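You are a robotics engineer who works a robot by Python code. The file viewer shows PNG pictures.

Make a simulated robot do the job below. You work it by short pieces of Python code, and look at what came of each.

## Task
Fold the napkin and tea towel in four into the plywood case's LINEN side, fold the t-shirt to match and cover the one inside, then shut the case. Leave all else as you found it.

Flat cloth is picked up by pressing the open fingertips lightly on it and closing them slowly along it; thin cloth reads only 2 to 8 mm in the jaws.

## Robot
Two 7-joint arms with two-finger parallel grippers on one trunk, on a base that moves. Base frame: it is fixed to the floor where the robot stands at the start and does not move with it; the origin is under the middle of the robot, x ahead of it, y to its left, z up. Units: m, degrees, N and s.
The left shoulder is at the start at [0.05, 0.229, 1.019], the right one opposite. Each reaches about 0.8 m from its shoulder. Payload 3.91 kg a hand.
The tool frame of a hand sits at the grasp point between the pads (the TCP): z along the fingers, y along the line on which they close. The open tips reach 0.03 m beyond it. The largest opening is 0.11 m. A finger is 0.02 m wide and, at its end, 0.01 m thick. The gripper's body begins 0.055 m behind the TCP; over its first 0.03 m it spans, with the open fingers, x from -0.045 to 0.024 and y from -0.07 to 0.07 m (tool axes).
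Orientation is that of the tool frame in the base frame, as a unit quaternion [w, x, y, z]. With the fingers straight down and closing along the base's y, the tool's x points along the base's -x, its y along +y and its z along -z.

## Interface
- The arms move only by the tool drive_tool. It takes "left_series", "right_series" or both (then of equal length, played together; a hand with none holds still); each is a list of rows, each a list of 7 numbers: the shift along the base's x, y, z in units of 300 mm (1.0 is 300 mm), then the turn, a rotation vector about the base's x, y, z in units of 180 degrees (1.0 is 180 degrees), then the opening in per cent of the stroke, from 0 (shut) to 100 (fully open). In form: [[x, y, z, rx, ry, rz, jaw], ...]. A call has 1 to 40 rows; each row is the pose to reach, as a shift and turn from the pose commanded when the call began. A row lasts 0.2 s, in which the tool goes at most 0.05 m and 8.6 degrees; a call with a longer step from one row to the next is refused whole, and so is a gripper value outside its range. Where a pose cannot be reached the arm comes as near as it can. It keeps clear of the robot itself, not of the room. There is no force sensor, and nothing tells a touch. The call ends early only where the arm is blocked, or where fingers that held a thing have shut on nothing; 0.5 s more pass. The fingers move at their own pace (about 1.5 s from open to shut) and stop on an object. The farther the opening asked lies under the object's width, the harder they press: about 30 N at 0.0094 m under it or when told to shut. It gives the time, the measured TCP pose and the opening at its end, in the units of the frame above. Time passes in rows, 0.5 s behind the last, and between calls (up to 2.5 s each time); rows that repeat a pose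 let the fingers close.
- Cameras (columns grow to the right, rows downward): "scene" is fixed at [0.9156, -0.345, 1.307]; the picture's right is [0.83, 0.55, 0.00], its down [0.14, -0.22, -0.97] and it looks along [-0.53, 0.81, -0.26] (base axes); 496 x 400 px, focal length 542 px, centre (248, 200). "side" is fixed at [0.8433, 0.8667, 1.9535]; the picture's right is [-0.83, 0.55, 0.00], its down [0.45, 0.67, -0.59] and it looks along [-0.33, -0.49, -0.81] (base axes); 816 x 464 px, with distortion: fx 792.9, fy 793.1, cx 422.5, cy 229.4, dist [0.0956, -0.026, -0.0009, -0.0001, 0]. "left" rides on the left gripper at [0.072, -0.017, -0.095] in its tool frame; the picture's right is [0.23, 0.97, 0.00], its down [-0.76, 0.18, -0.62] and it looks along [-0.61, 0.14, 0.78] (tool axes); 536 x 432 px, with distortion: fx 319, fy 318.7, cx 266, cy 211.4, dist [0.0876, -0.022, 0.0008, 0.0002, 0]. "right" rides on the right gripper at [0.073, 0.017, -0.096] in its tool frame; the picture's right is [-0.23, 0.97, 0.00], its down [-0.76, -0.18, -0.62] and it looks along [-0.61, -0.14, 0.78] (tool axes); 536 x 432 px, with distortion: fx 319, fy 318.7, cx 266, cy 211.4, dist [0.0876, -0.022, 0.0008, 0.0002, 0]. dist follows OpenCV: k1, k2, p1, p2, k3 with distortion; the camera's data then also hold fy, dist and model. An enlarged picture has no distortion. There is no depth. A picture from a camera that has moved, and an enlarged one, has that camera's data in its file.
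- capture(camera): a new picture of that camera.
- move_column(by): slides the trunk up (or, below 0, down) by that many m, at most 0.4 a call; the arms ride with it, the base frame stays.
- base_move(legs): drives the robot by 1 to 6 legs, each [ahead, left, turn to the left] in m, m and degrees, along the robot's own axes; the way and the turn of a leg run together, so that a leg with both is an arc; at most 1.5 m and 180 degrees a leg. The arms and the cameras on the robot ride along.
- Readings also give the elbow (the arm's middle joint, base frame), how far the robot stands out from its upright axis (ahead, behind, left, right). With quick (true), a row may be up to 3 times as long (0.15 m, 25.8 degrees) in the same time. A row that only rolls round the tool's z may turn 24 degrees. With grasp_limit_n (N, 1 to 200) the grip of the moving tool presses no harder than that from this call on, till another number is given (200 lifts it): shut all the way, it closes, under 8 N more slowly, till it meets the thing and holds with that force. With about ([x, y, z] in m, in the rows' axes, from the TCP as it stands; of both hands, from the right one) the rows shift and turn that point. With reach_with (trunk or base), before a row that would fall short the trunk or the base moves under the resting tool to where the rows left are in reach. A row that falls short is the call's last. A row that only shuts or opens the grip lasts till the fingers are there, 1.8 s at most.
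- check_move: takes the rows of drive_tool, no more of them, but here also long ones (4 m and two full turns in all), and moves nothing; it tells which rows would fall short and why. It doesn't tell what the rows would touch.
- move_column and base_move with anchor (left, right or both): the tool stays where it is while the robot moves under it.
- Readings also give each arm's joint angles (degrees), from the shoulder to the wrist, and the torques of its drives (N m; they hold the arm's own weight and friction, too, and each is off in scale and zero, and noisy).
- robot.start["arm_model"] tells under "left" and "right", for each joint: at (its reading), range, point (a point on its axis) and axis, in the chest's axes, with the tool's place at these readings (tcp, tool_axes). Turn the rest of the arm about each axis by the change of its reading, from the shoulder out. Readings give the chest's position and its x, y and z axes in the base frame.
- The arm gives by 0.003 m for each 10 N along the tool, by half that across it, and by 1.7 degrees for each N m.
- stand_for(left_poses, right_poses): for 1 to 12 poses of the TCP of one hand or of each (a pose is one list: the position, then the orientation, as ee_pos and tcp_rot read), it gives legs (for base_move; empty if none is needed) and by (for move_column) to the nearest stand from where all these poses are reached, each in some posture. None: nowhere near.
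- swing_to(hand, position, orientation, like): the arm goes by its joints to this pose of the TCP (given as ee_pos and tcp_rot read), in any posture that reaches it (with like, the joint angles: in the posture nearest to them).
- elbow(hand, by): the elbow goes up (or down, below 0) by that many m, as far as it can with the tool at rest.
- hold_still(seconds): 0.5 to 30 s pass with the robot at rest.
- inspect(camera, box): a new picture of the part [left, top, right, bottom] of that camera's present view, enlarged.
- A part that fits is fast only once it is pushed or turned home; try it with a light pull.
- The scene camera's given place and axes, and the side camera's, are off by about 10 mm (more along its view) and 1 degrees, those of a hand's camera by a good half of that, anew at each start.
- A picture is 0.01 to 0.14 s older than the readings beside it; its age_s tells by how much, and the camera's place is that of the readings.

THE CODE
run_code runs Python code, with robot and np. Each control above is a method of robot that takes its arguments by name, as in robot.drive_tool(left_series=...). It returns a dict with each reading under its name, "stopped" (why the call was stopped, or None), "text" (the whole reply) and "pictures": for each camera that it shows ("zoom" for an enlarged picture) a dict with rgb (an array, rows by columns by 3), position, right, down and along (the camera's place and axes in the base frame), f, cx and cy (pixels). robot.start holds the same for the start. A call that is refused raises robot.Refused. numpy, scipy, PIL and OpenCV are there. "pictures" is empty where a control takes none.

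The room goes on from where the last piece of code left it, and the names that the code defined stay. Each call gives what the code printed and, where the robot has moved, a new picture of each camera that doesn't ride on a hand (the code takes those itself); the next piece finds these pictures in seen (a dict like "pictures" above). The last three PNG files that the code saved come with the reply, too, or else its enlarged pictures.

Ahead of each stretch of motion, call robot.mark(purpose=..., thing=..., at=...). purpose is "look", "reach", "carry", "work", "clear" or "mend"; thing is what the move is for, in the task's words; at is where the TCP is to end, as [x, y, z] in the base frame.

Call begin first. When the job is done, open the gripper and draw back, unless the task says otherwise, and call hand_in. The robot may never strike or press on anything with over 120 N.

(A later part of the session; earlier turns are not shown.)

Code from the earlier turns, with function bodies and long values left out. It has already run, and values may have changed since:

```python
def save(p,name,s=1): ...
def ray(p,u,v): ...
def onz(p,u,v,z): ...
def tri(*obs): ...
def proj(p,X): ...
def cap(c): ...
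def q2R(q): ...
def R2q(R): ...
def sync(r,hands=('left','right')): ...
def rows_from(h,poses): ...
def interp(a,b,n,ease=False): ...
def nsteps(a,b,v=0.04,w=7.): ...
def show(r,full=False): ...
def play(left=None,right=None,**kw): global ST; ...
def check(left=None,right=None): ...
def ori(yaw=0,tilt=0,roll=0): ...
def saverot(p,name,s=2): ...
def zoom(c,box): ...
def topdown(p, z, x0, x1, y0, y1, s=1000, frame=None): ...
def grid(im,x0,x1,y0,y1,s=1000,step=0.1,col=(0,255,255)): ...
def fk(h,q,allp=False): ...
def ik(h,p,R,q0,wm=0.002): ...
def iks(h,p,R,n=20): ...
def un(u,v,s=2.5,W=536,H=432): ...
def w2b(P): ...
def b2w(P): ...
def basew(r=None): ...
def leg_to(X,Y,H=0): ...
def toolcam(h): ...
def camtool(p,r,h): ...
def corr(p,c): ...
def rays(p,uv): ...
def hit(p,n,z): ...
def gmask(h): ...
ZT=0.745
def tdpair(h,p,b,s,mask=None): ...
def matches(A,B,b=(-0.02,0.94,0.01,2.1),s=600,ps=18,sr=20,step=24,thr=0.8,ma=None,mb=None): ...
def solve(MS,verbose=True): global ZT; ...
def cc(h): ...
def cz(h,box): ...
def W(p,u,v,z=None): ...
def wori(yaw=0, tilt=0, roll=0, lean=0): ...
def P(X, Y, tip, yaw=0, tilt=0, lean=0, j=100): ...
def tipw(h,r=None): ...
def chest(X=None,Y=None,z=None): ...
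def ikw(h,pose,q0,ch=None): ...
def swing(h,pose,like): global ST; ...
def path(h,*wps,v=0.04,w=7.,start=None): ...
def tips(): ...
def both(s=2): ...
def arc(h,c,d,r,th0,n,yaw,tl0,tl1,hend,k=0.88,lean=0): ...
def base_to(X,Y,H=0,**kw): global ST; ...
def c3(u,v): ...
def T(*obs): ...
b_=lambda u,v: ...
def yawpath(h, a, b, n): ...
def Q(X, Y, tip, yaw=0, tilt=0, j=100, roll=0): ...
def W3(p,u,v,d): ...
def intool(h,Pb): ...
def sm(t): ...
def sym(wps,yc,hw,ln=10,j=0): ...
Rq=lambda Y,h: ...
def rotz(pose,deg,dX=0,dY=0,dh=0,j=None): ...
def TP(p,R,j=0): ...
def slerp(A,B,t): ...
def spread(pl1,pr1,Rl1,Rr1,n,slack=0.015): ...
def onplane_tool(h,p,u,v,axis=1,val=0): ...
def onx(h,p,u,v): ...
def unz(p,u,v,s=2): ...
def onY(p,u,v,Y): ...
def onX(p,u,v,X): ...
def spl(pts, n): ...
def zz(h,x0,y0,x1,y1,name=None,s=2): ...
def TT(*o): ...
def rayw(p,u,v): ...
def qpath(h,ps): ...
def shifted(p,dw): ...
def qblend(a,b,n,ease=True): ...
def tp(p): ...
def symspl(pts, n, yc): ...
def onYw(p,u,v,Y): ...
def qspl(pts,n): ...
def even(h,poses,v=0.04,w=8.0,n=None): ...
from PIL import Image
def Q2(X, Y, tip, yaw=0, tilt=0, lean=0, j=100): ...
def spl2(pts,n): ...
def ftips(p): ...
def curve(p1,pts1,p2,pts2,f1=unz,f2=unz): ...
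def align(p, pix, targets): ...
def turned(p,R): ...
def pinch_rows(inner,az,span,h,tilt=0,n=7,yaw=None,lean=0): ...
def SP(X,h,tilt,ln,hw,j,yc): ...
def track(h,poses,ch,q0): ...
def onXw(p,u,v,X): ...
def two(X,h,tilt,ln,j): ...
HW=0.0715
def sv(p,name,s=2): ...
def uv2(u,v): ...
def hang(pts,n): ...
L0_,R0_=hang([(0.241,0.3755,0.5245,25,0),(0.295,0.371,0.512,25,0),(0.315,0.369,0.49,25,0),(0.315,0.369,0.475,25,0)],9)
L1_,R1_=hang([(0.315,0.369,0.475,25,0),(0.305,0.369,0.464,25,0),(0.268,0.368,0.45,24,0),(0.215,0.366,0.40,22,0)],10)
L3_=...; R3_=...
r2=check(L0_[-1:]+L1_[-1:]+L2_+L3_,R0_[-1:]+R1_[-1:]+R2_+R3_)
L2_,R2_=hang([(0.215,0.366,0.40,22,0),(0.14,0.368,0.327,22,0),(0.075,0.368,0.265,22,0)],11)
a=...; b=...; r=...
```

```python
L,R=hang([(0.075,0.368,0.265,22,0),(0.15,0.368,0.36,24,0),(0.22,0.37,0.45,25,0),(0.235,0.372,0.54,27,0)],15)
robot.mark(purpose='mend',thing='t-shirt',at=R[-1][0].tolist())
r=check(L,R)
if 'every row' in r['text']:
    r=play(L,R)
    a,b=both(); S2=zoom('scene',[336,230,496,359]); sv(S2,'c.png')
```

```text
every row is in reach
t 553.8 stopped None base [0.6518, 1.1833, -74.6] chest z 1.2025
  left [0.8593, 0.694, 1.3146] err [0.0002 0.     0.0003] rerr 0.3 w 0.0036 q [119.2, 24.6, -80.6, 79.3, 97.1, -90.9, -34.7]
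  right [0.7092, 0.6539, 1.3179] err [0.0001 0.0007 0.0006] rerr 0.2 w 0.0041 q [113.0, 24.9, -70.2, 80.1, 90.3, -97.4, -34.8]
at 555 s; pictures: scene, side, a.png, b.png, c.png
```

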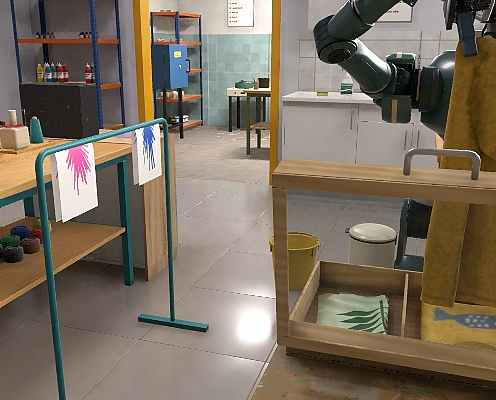

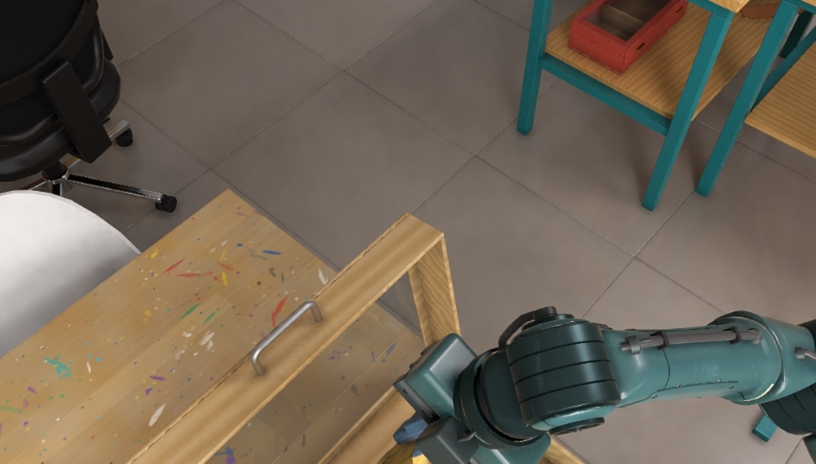

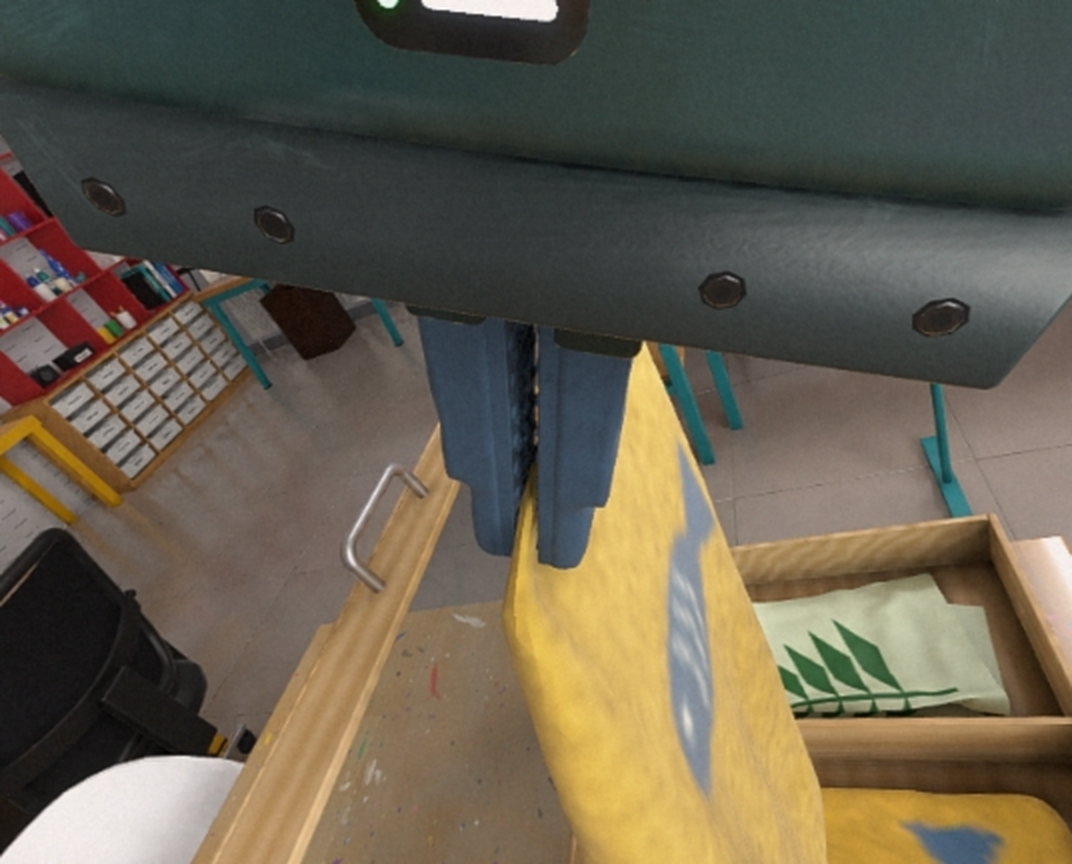

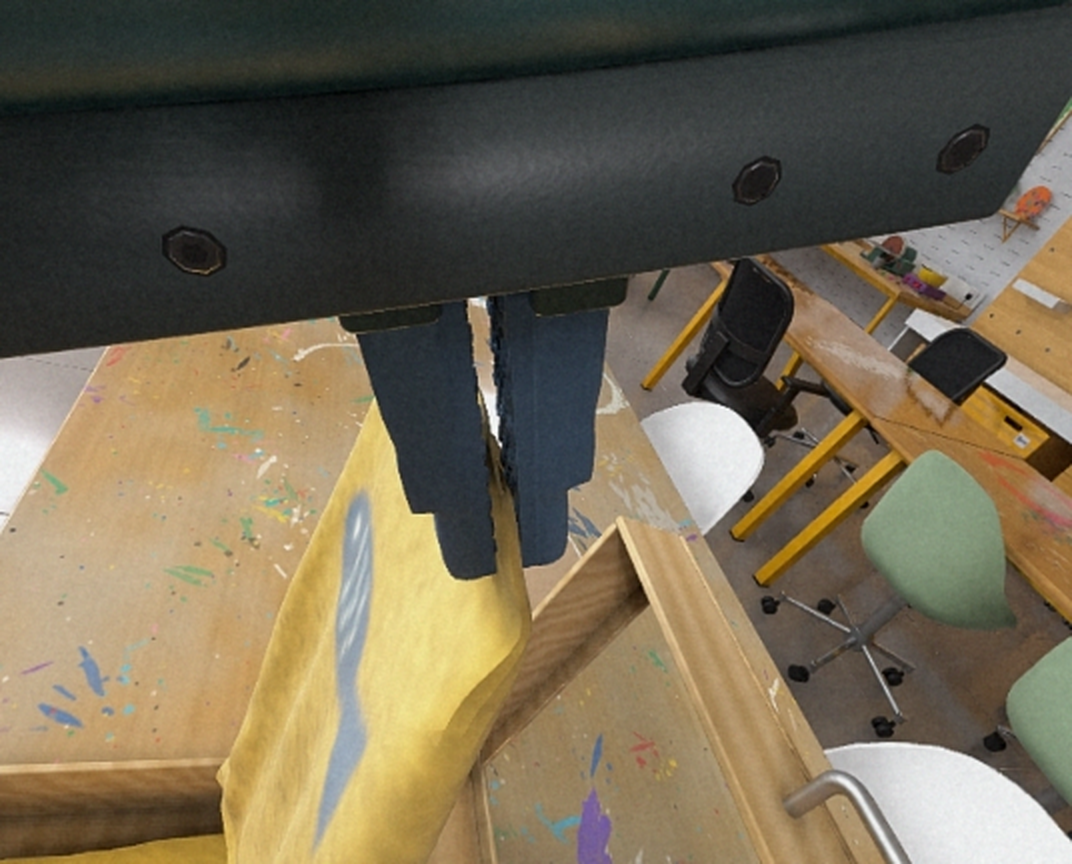

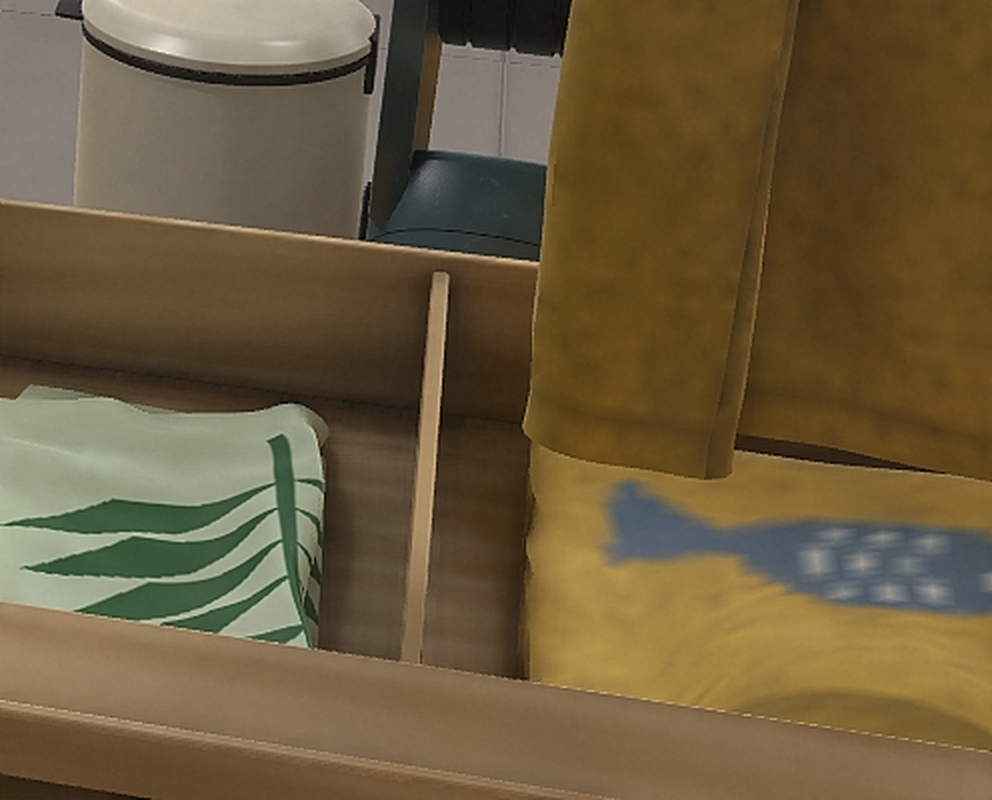

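```python
robot.mark(purpose='mend',thing='t-shirt',at=P(0.30,1.2,0.54,90,27,12)[0].tolist())
r=base_to(-0.24,1.28,0); tips()
yc=float(np.round((tipw('left')[1]+tipw('right')[1])/2,3)); x0=tipw('right')[0]; print(yc,x0)
La,Ra=hang([(x0,yc,0.54,27,0),(0.42,yc,0.51,52,0),(0.475,yc,0.465,66,0),(0.475,yc,0.452,66,0)],12)
Lb,Rb=hang([(0.475,yc,0.452,66,0),(0.46,yc,0.44,63,0),(0.40,yc,0.42,52,0),(0.30,yc,0.355,42,0),(0.13,yc,0.195,38,0)],22)
r=check(La+Lb,Ra+Rb); print(qpath('left',La),qpath('left',La+Lb))
```

```text
base [-0.2458  1.2891  0.9   ] None []
tips L [0.2938 1.362  0.5369] R [0.2952 1.2189 0.5399] torq [12.15, -0.45, 3.92, -2.66, -0.4, 0.2, 0.04] [9.45, 0.26, 8.36, -1.95, -0.27, 0.56, 0.04]
1.29 0.29518331519660634
every row is in reach
[ 87.  23. -69.  79.  38. -58. -38.] [ 70.  40. -95. 141.  28. -86.   8.]
at 563 s; pictures: scene, side
```

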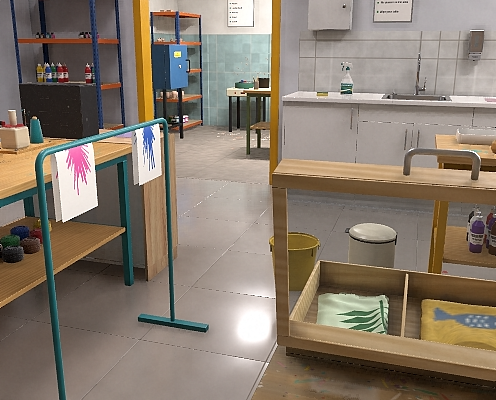

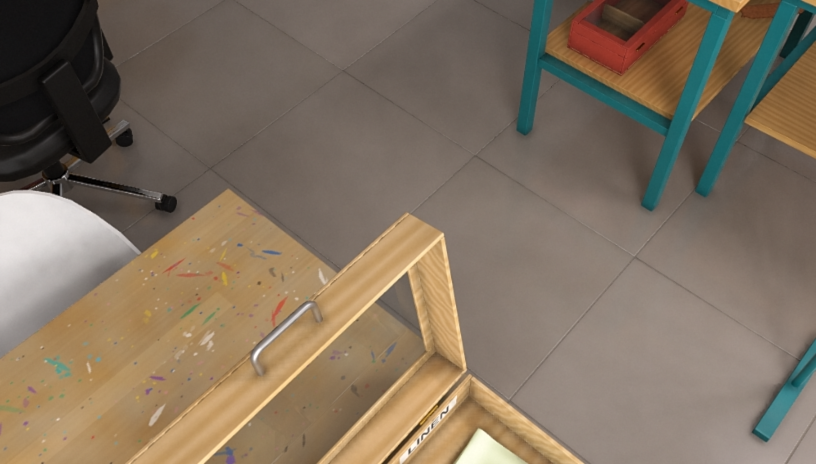

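```python
Lb,Rb=hang([(0.475,yc,0.452,66,0),(0.46,yc,0.44,63,0),(0.40,yc,0.42,52,0),(0.30,yc,0.355,42,0),(0.17,yc,0.235,38,0)],20)
robot.mark(purpose='mend',thing='t-shirt (lay it back on the table)',at=Rb[-1][0].tolist())
r=check(La+Lb,Ra+Rb)
if 'every row' in r['text']:
    r=play(La+[La[-1]]+Lb,Ra+[Ra[-1]]+Rb); a,b=both()
```

```text
every row is in reach
t 570.4 stopped None base [1.5466, 1.3652, -73.9] chest z 1.203
  left [1.7268, 1.0023, 1.006] err [ 0.0001  0.0003 -0.0003] rerr 0.3 w 0.0036 q [90.3, 39.3, -102.2, 136.2, 41.5, -75.5, 10.9]
  right [1.5774, 0.9618, 1.0098] err [0.0007 0.0006 0.0005] rerr 0.2 w 0.0041 q [80.2, 41.9, -91.7, 137.6, 39.9, -81.8, 5.1]
at 570 s; pictures: scene, side, a.png, b.png
```

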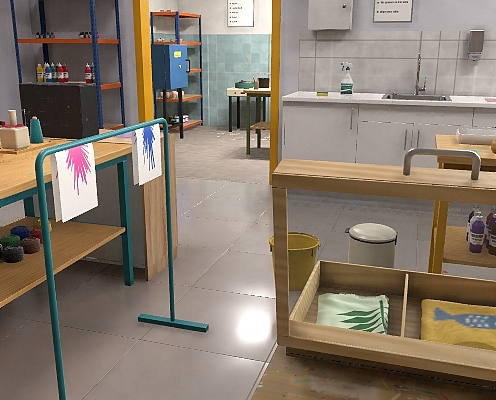

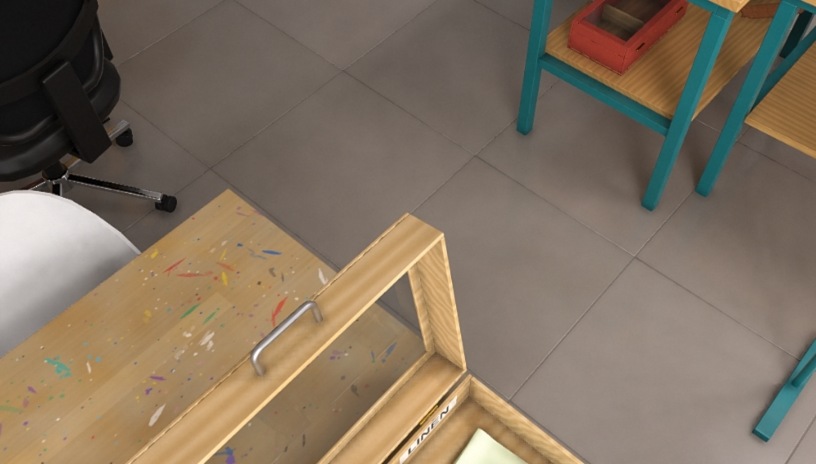

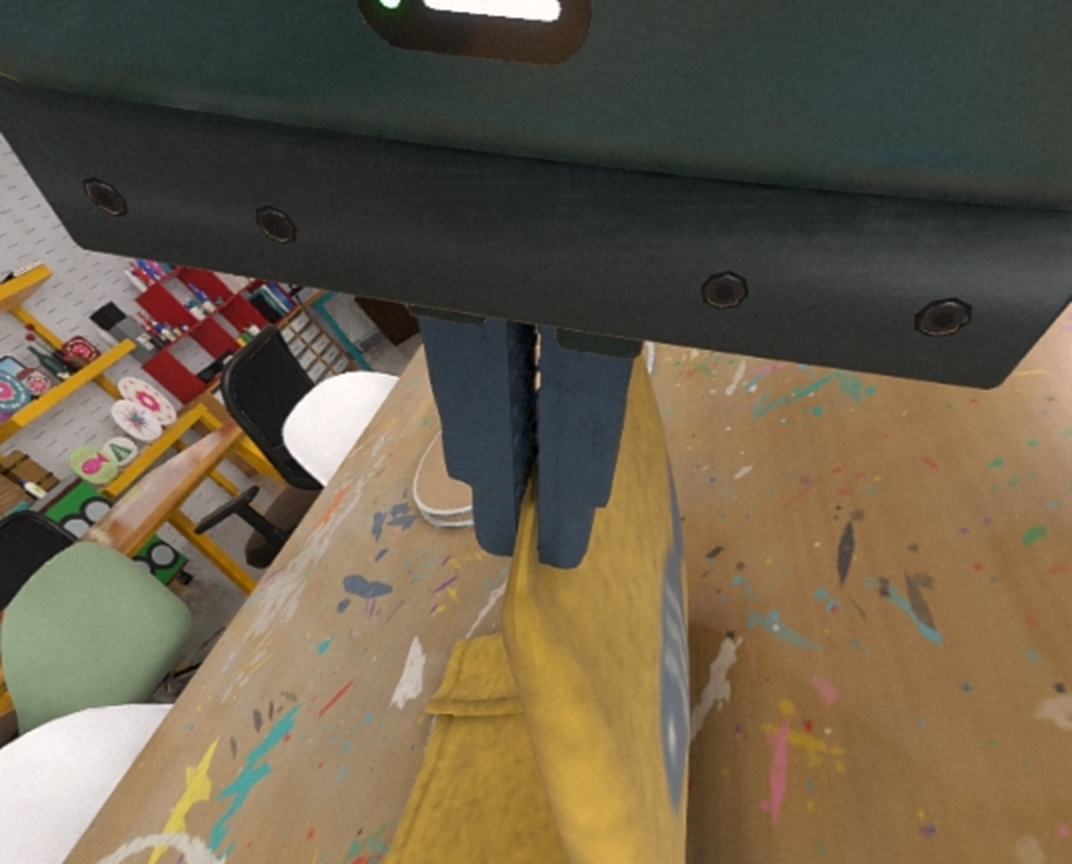

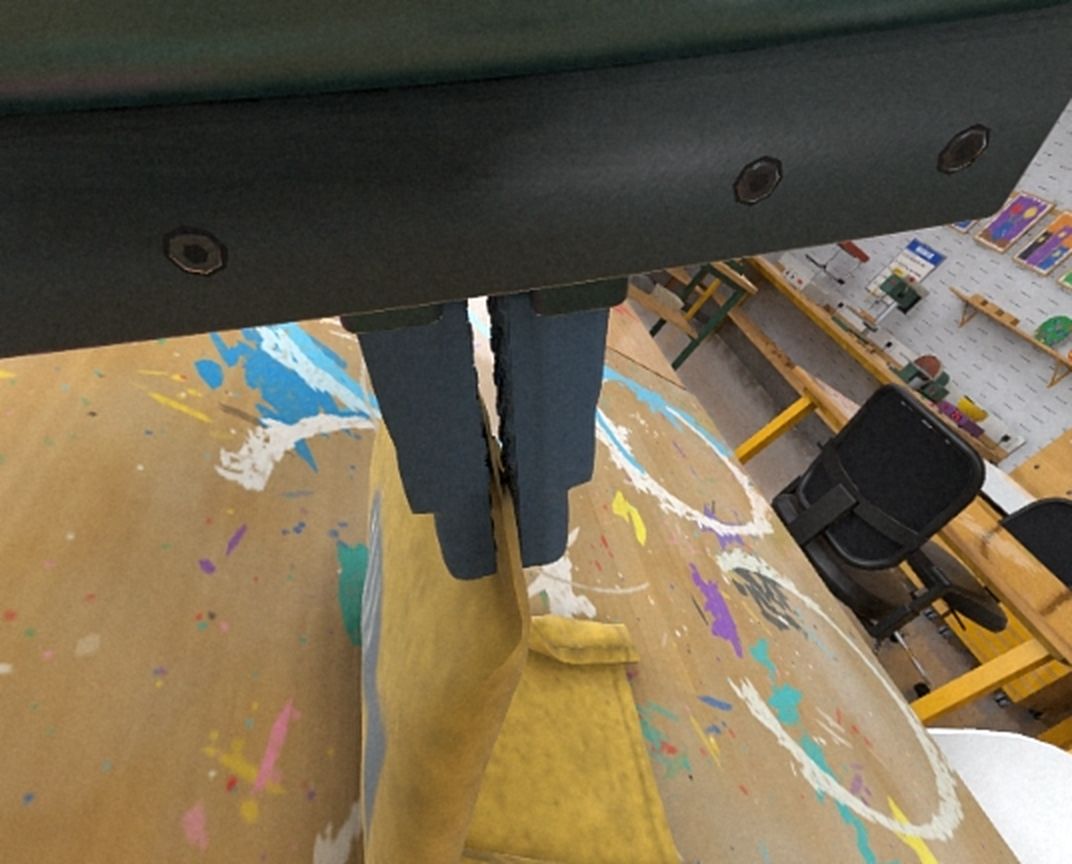

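```python
Image.fromarray(np.hstack([topdown(p,ZT+0.008,0.15,0.55,1.10,1.48,1400,frame=w2b) for p in (a,b)])).save('c.png')
Z1=zz('left',340,600,620,863,'a.png'); Z2=zz('right',440,590,720,863,'b.png')
```

```text
at 571 s; pictures: c.png, a.png, b.png
```

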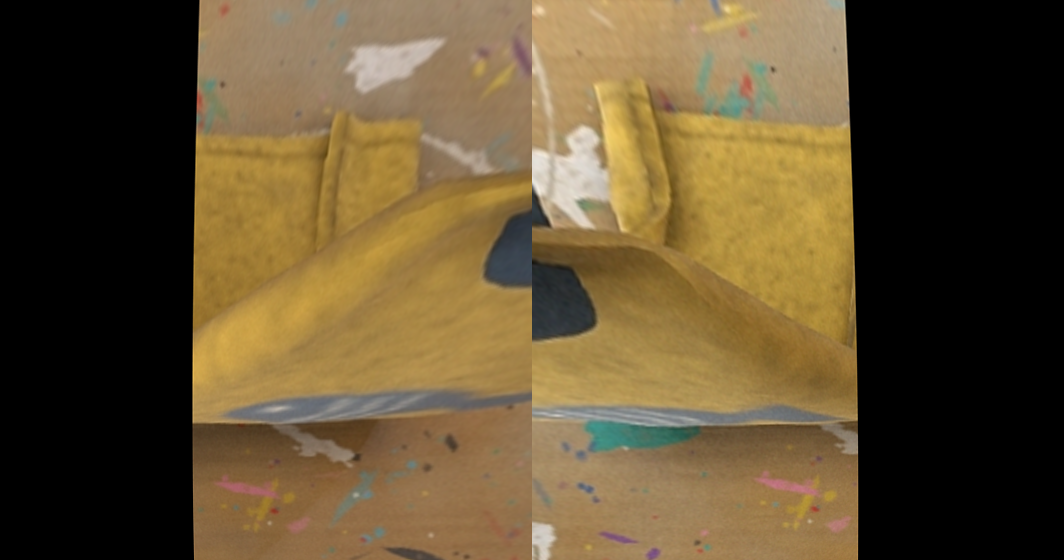

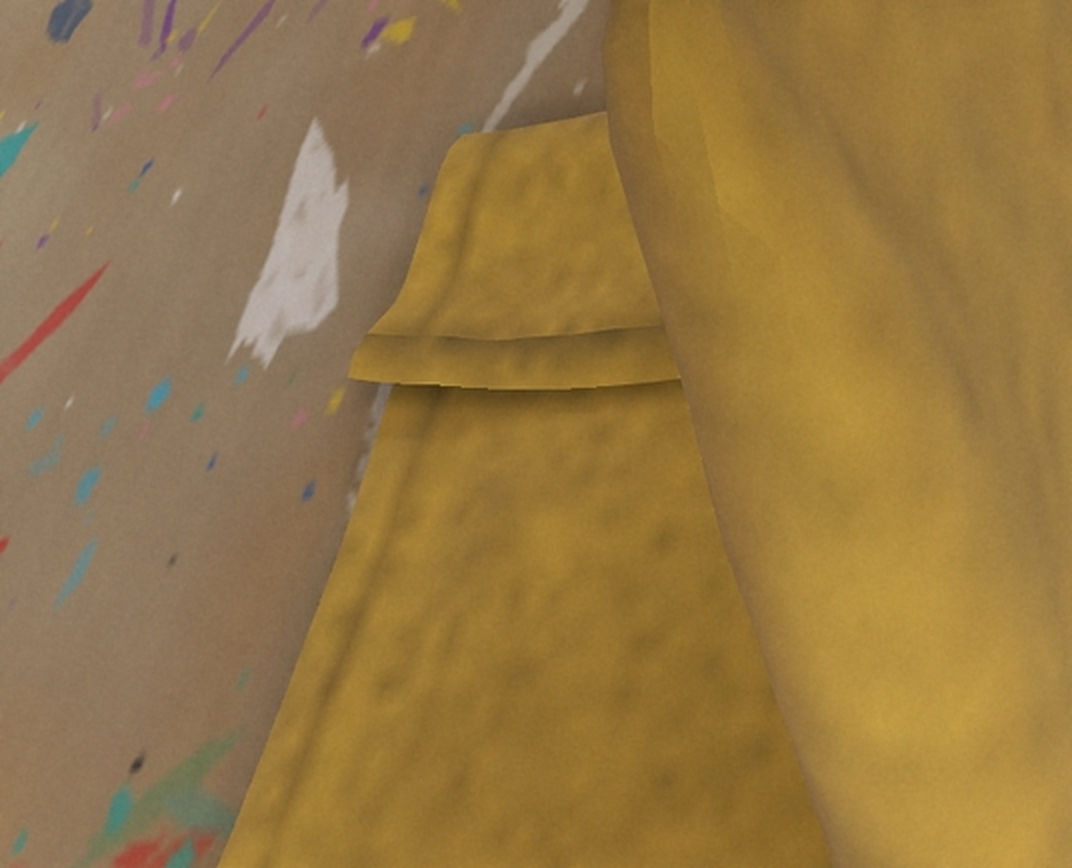

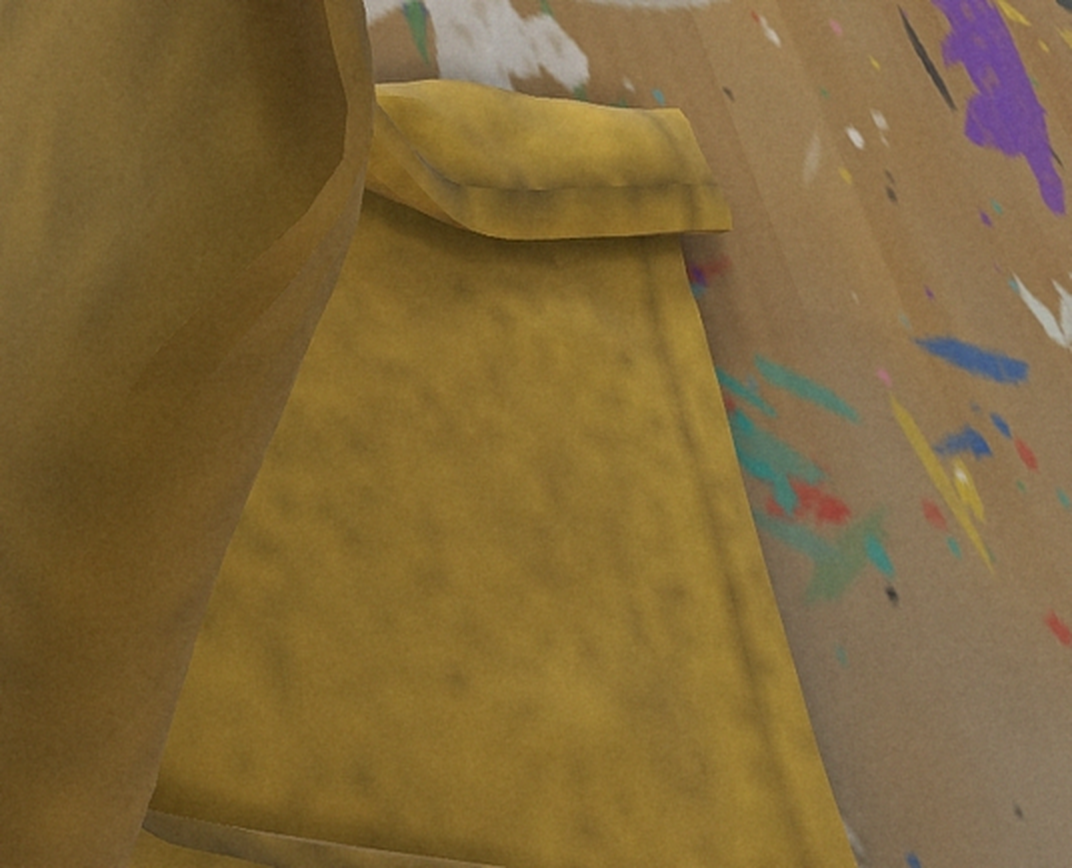

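```python
r=base_to(-0.48,yc,0,anchor='both'); tips()
Lc,Rc=hang([(0.17,yc,0.235,38,0),(0.07,yc,0.125,52,0),(-0.005,yc,0.045,70,0),(-0.035,yc,0.008,82,0)],14)
Ld,Rd=hang([(-0.035,yc,0.008,82,0),(-0.036,yc,0.003,82,30),(-0.04,yc,-0.004,82,65)],5)
Le,Re=hang([(-0.04,yc,-0.004,82,65),(-0.10,yc,-0.004,82,65),(-0.125,yc,0.04,62,65),(-0.10,yc,0.13,35,60)],11)
r=check(Lc+Ld+Le,Rc+Rd+Re)
if 'every row' in r['text']:
    r=play(Lc+Ld+Le,Rc+Rd+Re); a,b=both()
```

```text
base [-0.4737  1.2925 -0.2   ] None []
tips L [0.1726 1.3602 0.2316] R [0.1719 1.2182 0.235 ] torq [14.02, -0.42, 5.11, -0.95, -0.42, 0.28, -0.02] [10.75, 0.25, 9.76, 0.27, -0.34, 0.59, 0.03]
left hand would fall short: row 21, 22 (row 21: the arm would meet the robot's body; short by 0.021 m and 0.0 degrees; another posture of the arm reaches the last pose; with reach_with the robot looks for a place from which the rows are in reach)
right hand would fall short: row 21, 22 (row 21: the arm would meet the robot's body; short by 0.021 m and 0.0 degrees; another posture of the arm reaches the last pose; with reach_with the robot looks for a place from which the rows are in reach)
at 576 s; pictures: scene, side
```

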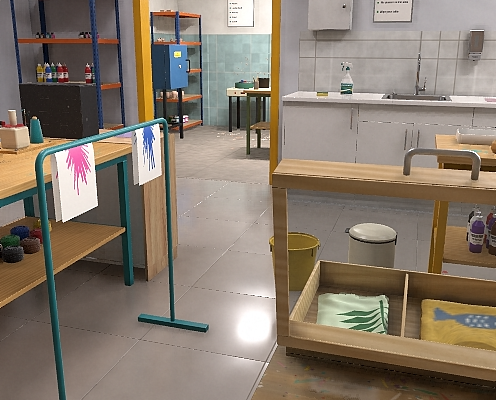

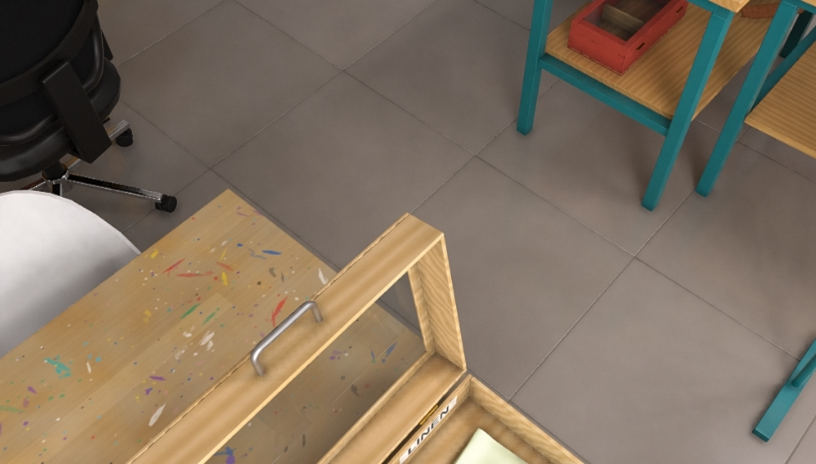

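```python
Lc,Rc=hang([(0.172,yc,0.235,38,0),(0.07,yc,0.125,52,0),(-0.005,yc,0.045,68,0),(-0.035,yc,0.008,76,0)],14)
Ld,Rd=hang([(-0.035,yc,0.008,76,0),(-0.036,yc,0.003,76,30),(-0.038,yc,-0.004,76,62)],5)
Le,Re=symspl([(-0.038,-0.005,76,12,HW,62),(-0.06,-0.004,72,12,0.125,62),(-0.07,0.04,55,10,0.15,62),(-0.03,0.16,22,8,0.15,60)],13,yc)
r=check(Lc+Ld+Le,Rc+Rd+Re)
if 'every row' in r['text']:
    r=play(Lc+Ld,Rc+Rd)
    robot.mark(purpose='clear',thing='t-shirt',at=Re[-1][0].tolist())
    r=play(Le,Re); a,b=both()
```

```text
every row is in reach
t 580.5 stopped None base [1.4901, 1.5861, -75.0] chest z 1.2021
  left [1.6692, 1.2129, 0.7516] err [-0.0003  0.0001  0.0003] rerr 0.2 w 0.0678 q [41.4, 26.7, -114.8, 90.6, -49.2, -75.3, 36.2]
  right [1.5188, 1.1721, 0.7544] err [-0.0006  0.0001  0.0001] rerr 0.2 w 0.0683 q [35.3, 29.5, -105.5, 91.4, -54.1, -69.6, 31.8]
t 583.7 stopped None base [1.4901, 1.5861, -75.0] chest z 1.2019
  left [1.7498, 1.2084, 0.9394] err [-0.0001  0.0001  0.0007] rerr 0.2 w 0.0678 q [88.2, 49.8, -106.1, 122.3, 58.5, -63.2, -9.9]
  right [1.4523, 1.1284, 0.9391] err [-0.      0.0009  0.0004] rerr 0.1 w 0.0655 q [77.9, 51.0, -94.1, 121.9, 56.8, -68.6, -15.0]
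at 584 s; pictures: scene, side, a.png, b.png
```

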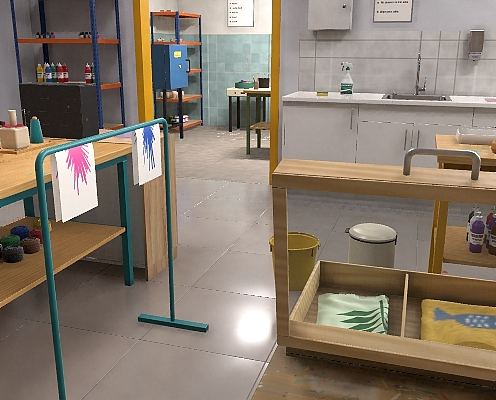

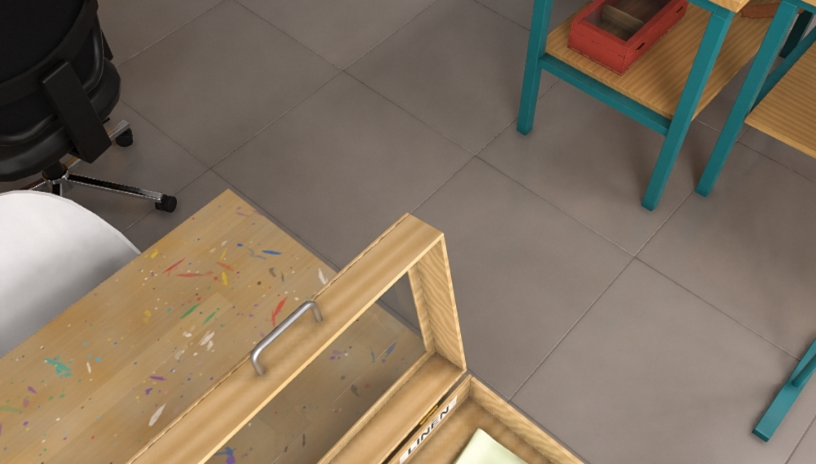

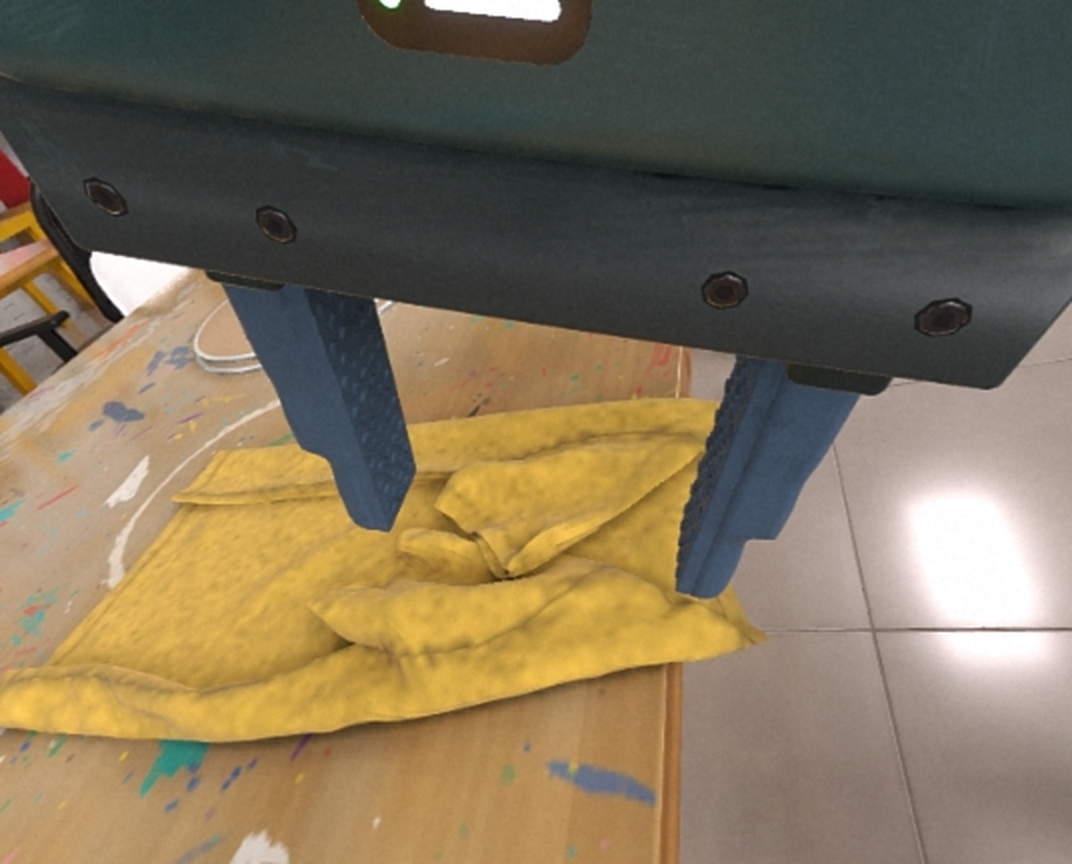

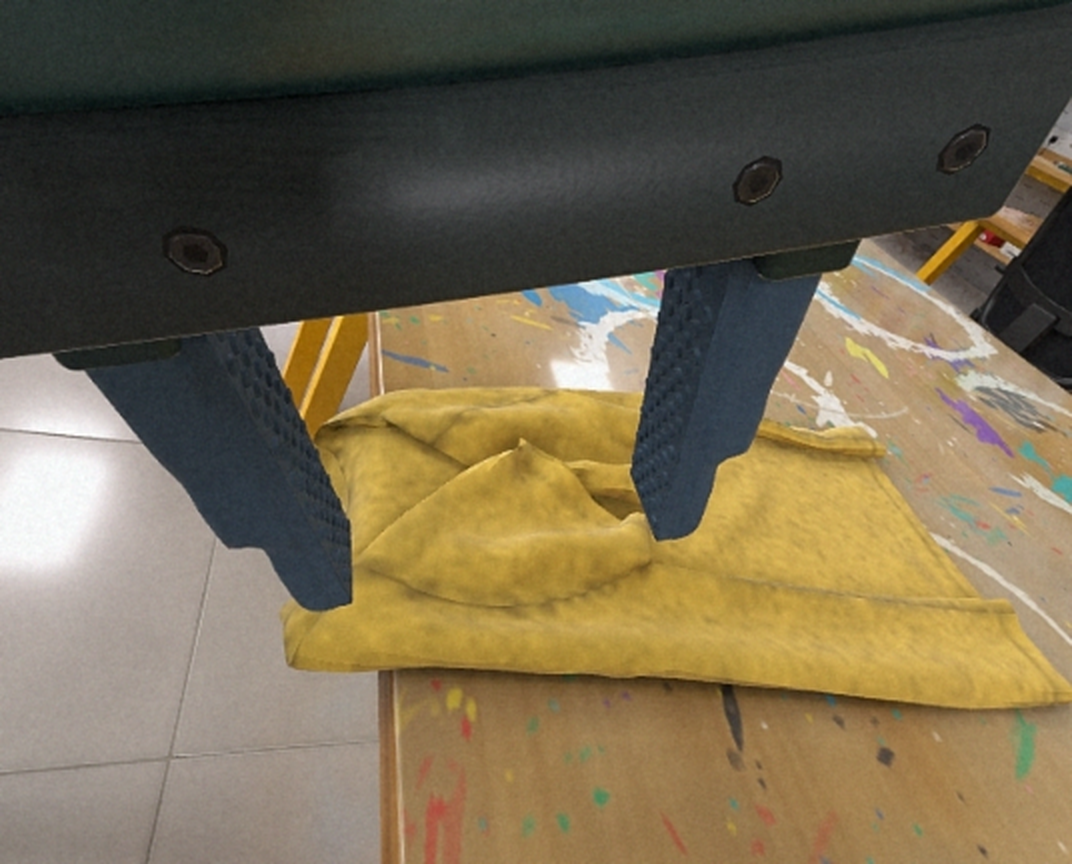

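```python
A0,B0=a,b
robot.mark(purpose='reach',thing='t-shirt side flaps',at=P(0.225,1.14,0.16,90,22,8)[0].tolist())
r=base_to(-0.222,1.29,0); tips()
a,b=both()
def TD(p,z=0.01): return topdown(p,ZT+z,-0.1,0.48,1.10,1.48,1400,frame=w2b)
Image.fromarray(np.hstack([TD(A0),TD(B0)])).save('c.png')
```

```text
base [-0.2166  1.2853 -0.1   ] None []
tips L [0.2256 1.4378 0.16  ] R [0.2267 1.1377 0.1601] torq [9.82, 0.24, 4.2, 0.33, -0.37, 0.13, -0.01] [7.36, 1.29, 8.62, 1.03, -0.33, 0.28, 0.04]
at 586 s; pictures: scene, side, a.png, b.png, c.png
```

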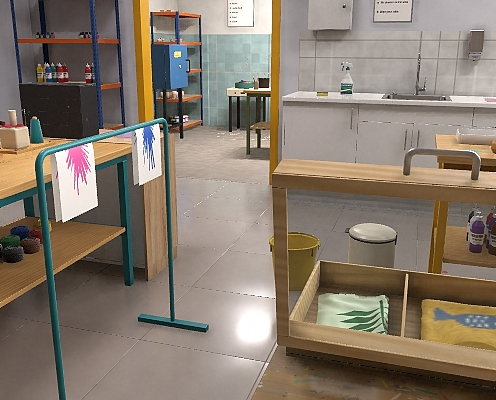

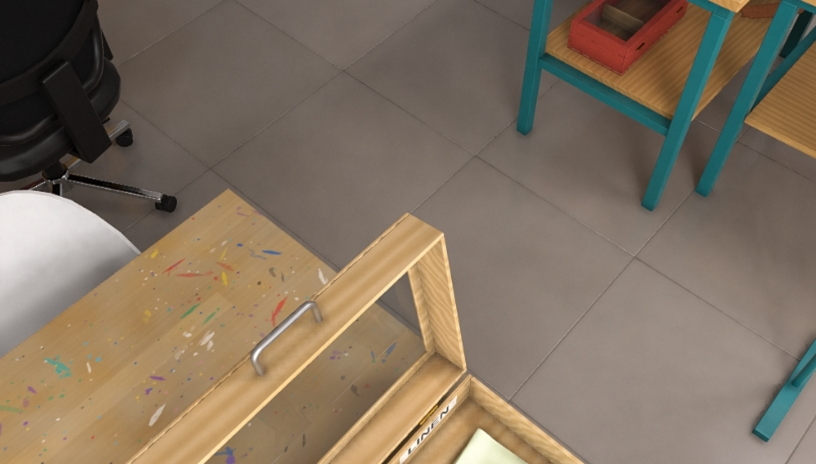

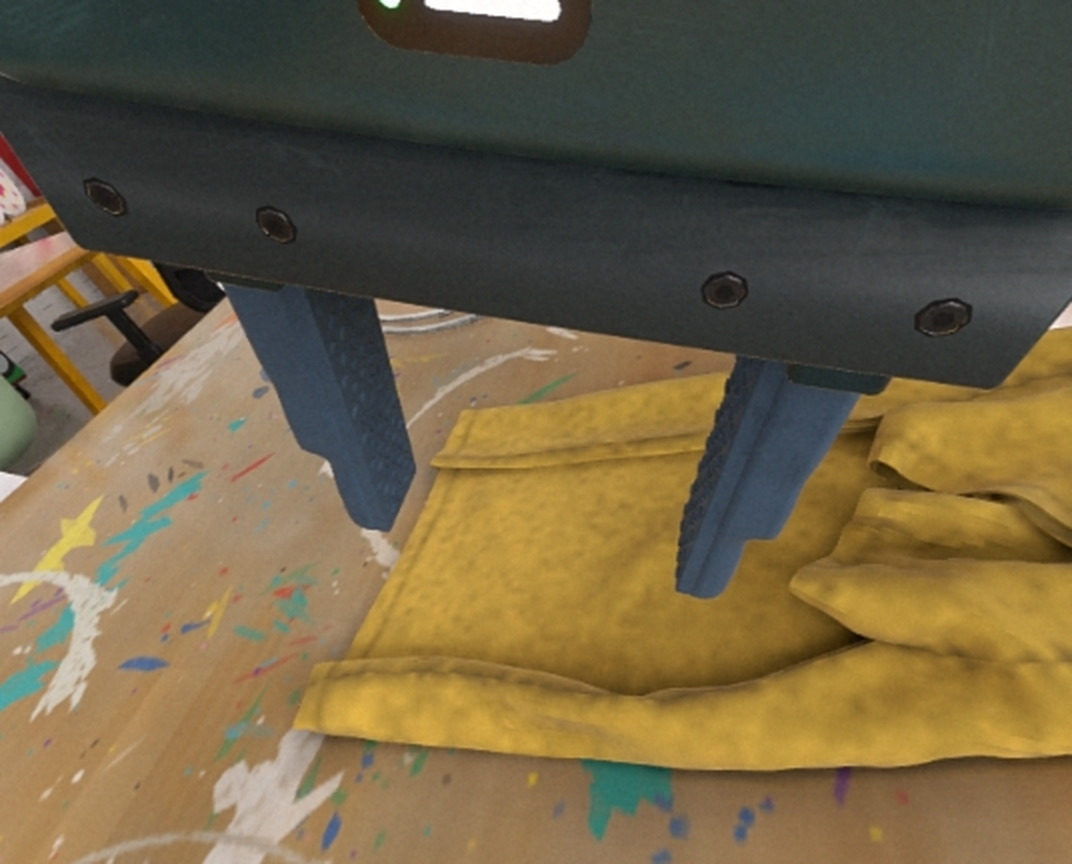

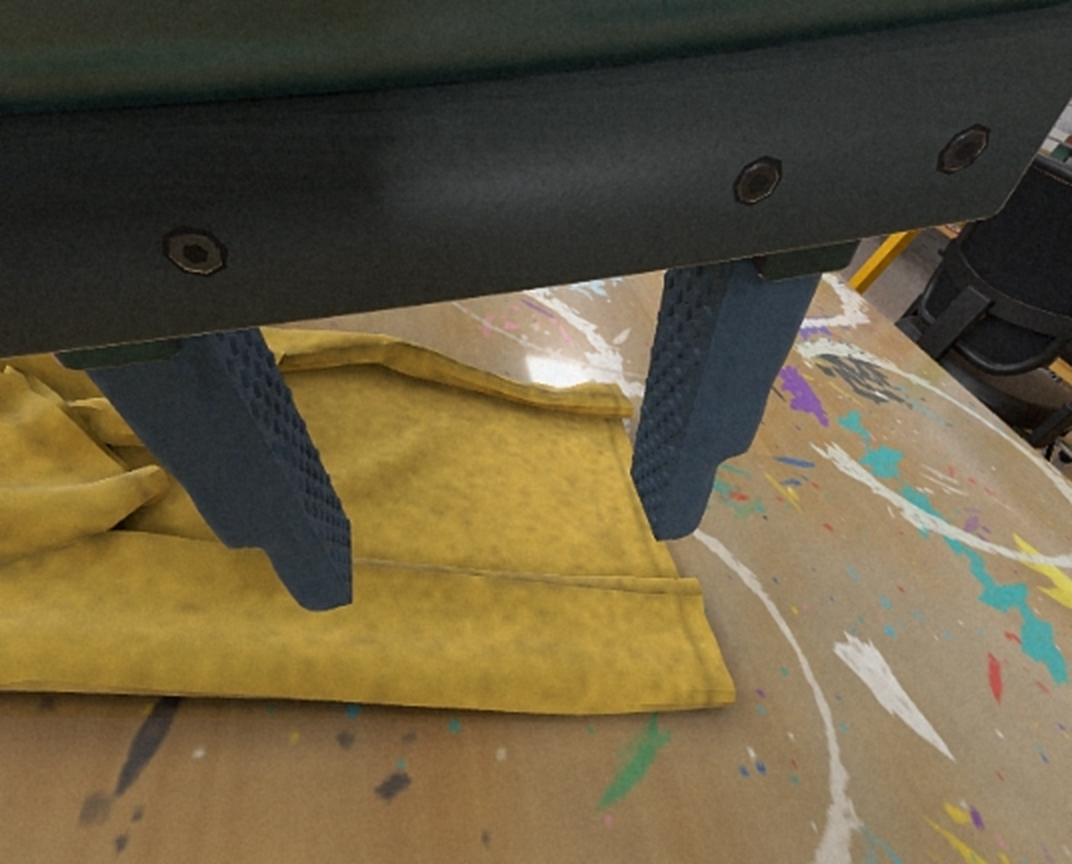

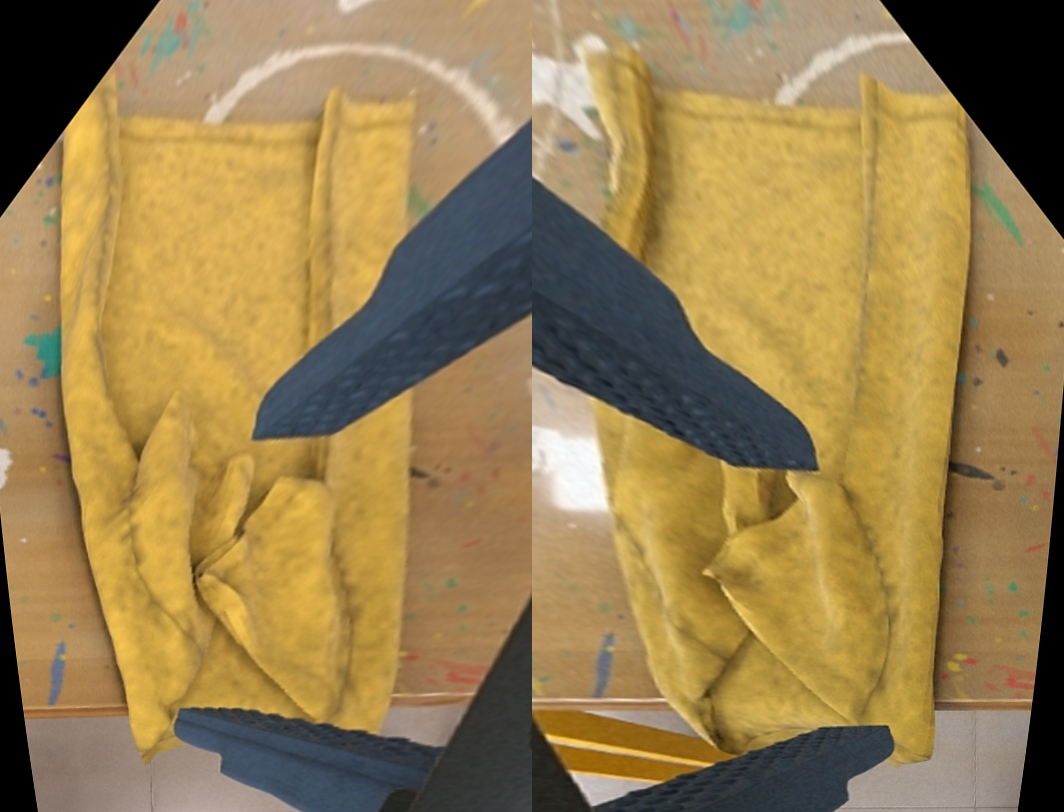

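```python
A1,B1=a,b
Image.fromarray(np.hstack([TD(a,0.008),TD(b,0.008)])).save('c.png')
Z1=zz('left',270,540,920,800,'a.png'); Z2=zz('right',260,300,660,460,'b.png')
print('L corner',T((a,*un(315,663,2)),(b,*un(632,415,2))),'R corner',T((a,*un(431,464,2)),(b,*un(697,579,2))))
print('hem fold L',W(a,*un(300,730,2),ZT+0.008),'R',W(b,*un(734,700,2),ZT+0.006),T((a,*un(463,410,2)),(b,*un(733,690,2))))
print('L fold',[np.round(W(a,*un(u,v,2),ZT+0.008),3)[:2] for u,v in [(400,742),(550,757),(700,768),(880,767),(1070,752)]])
print('R fold',[np.round(W(b,*un(u,v,2),ZT+0.006),3)[:2] for u,v in [(600,714),(400,706),(200,697),(5,690)]])
print('L armpit',T((a,*un(870,641,2)),(A0,*un(355,645,2))),'L underarm',T((a,*un(790,584,2)),(A0,*un(307,606,2))))
print('R armpit',T((b,*un(110,530,2)),(B0,*un(652,561,2))))
```

```text
L corner (array([0.4231, 1.3938, 0.015 ]), np.float64(0.0012)) R corner (array([0.4119, 1.2413, 0.0148]), np.float64(0.0011))
hem fold L [0.4159 1.4261 0.7592] R [0.4087 1.1742 0.7572] (array([0.4084, 1.1776, 0.0101]), np.float64(0.0009))
L fold [array([0.355, 1.429]), array([0.278, 1.43 ]), array([0.216, 1.428]), array([0.156, 1.422]), array([0.101, 1.411])]
R fold [array([0.331, 1.169]), array([0.239, 1.176]), array([0.166, 1.184]), array([0.108, 1.19 ])]
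L armpit (array([0.1518, 1.3781, 0.01  ]), np.float64(0.0033)) L underarm (array([0.1775, 1.3669, 0.0319]), np.float64(0.0034))
R armpit (array([0.1236, 1.2484, 0.0226]), np.float64(0.0006))
at 586 s; pictures: c.png, a.png, b.png
```

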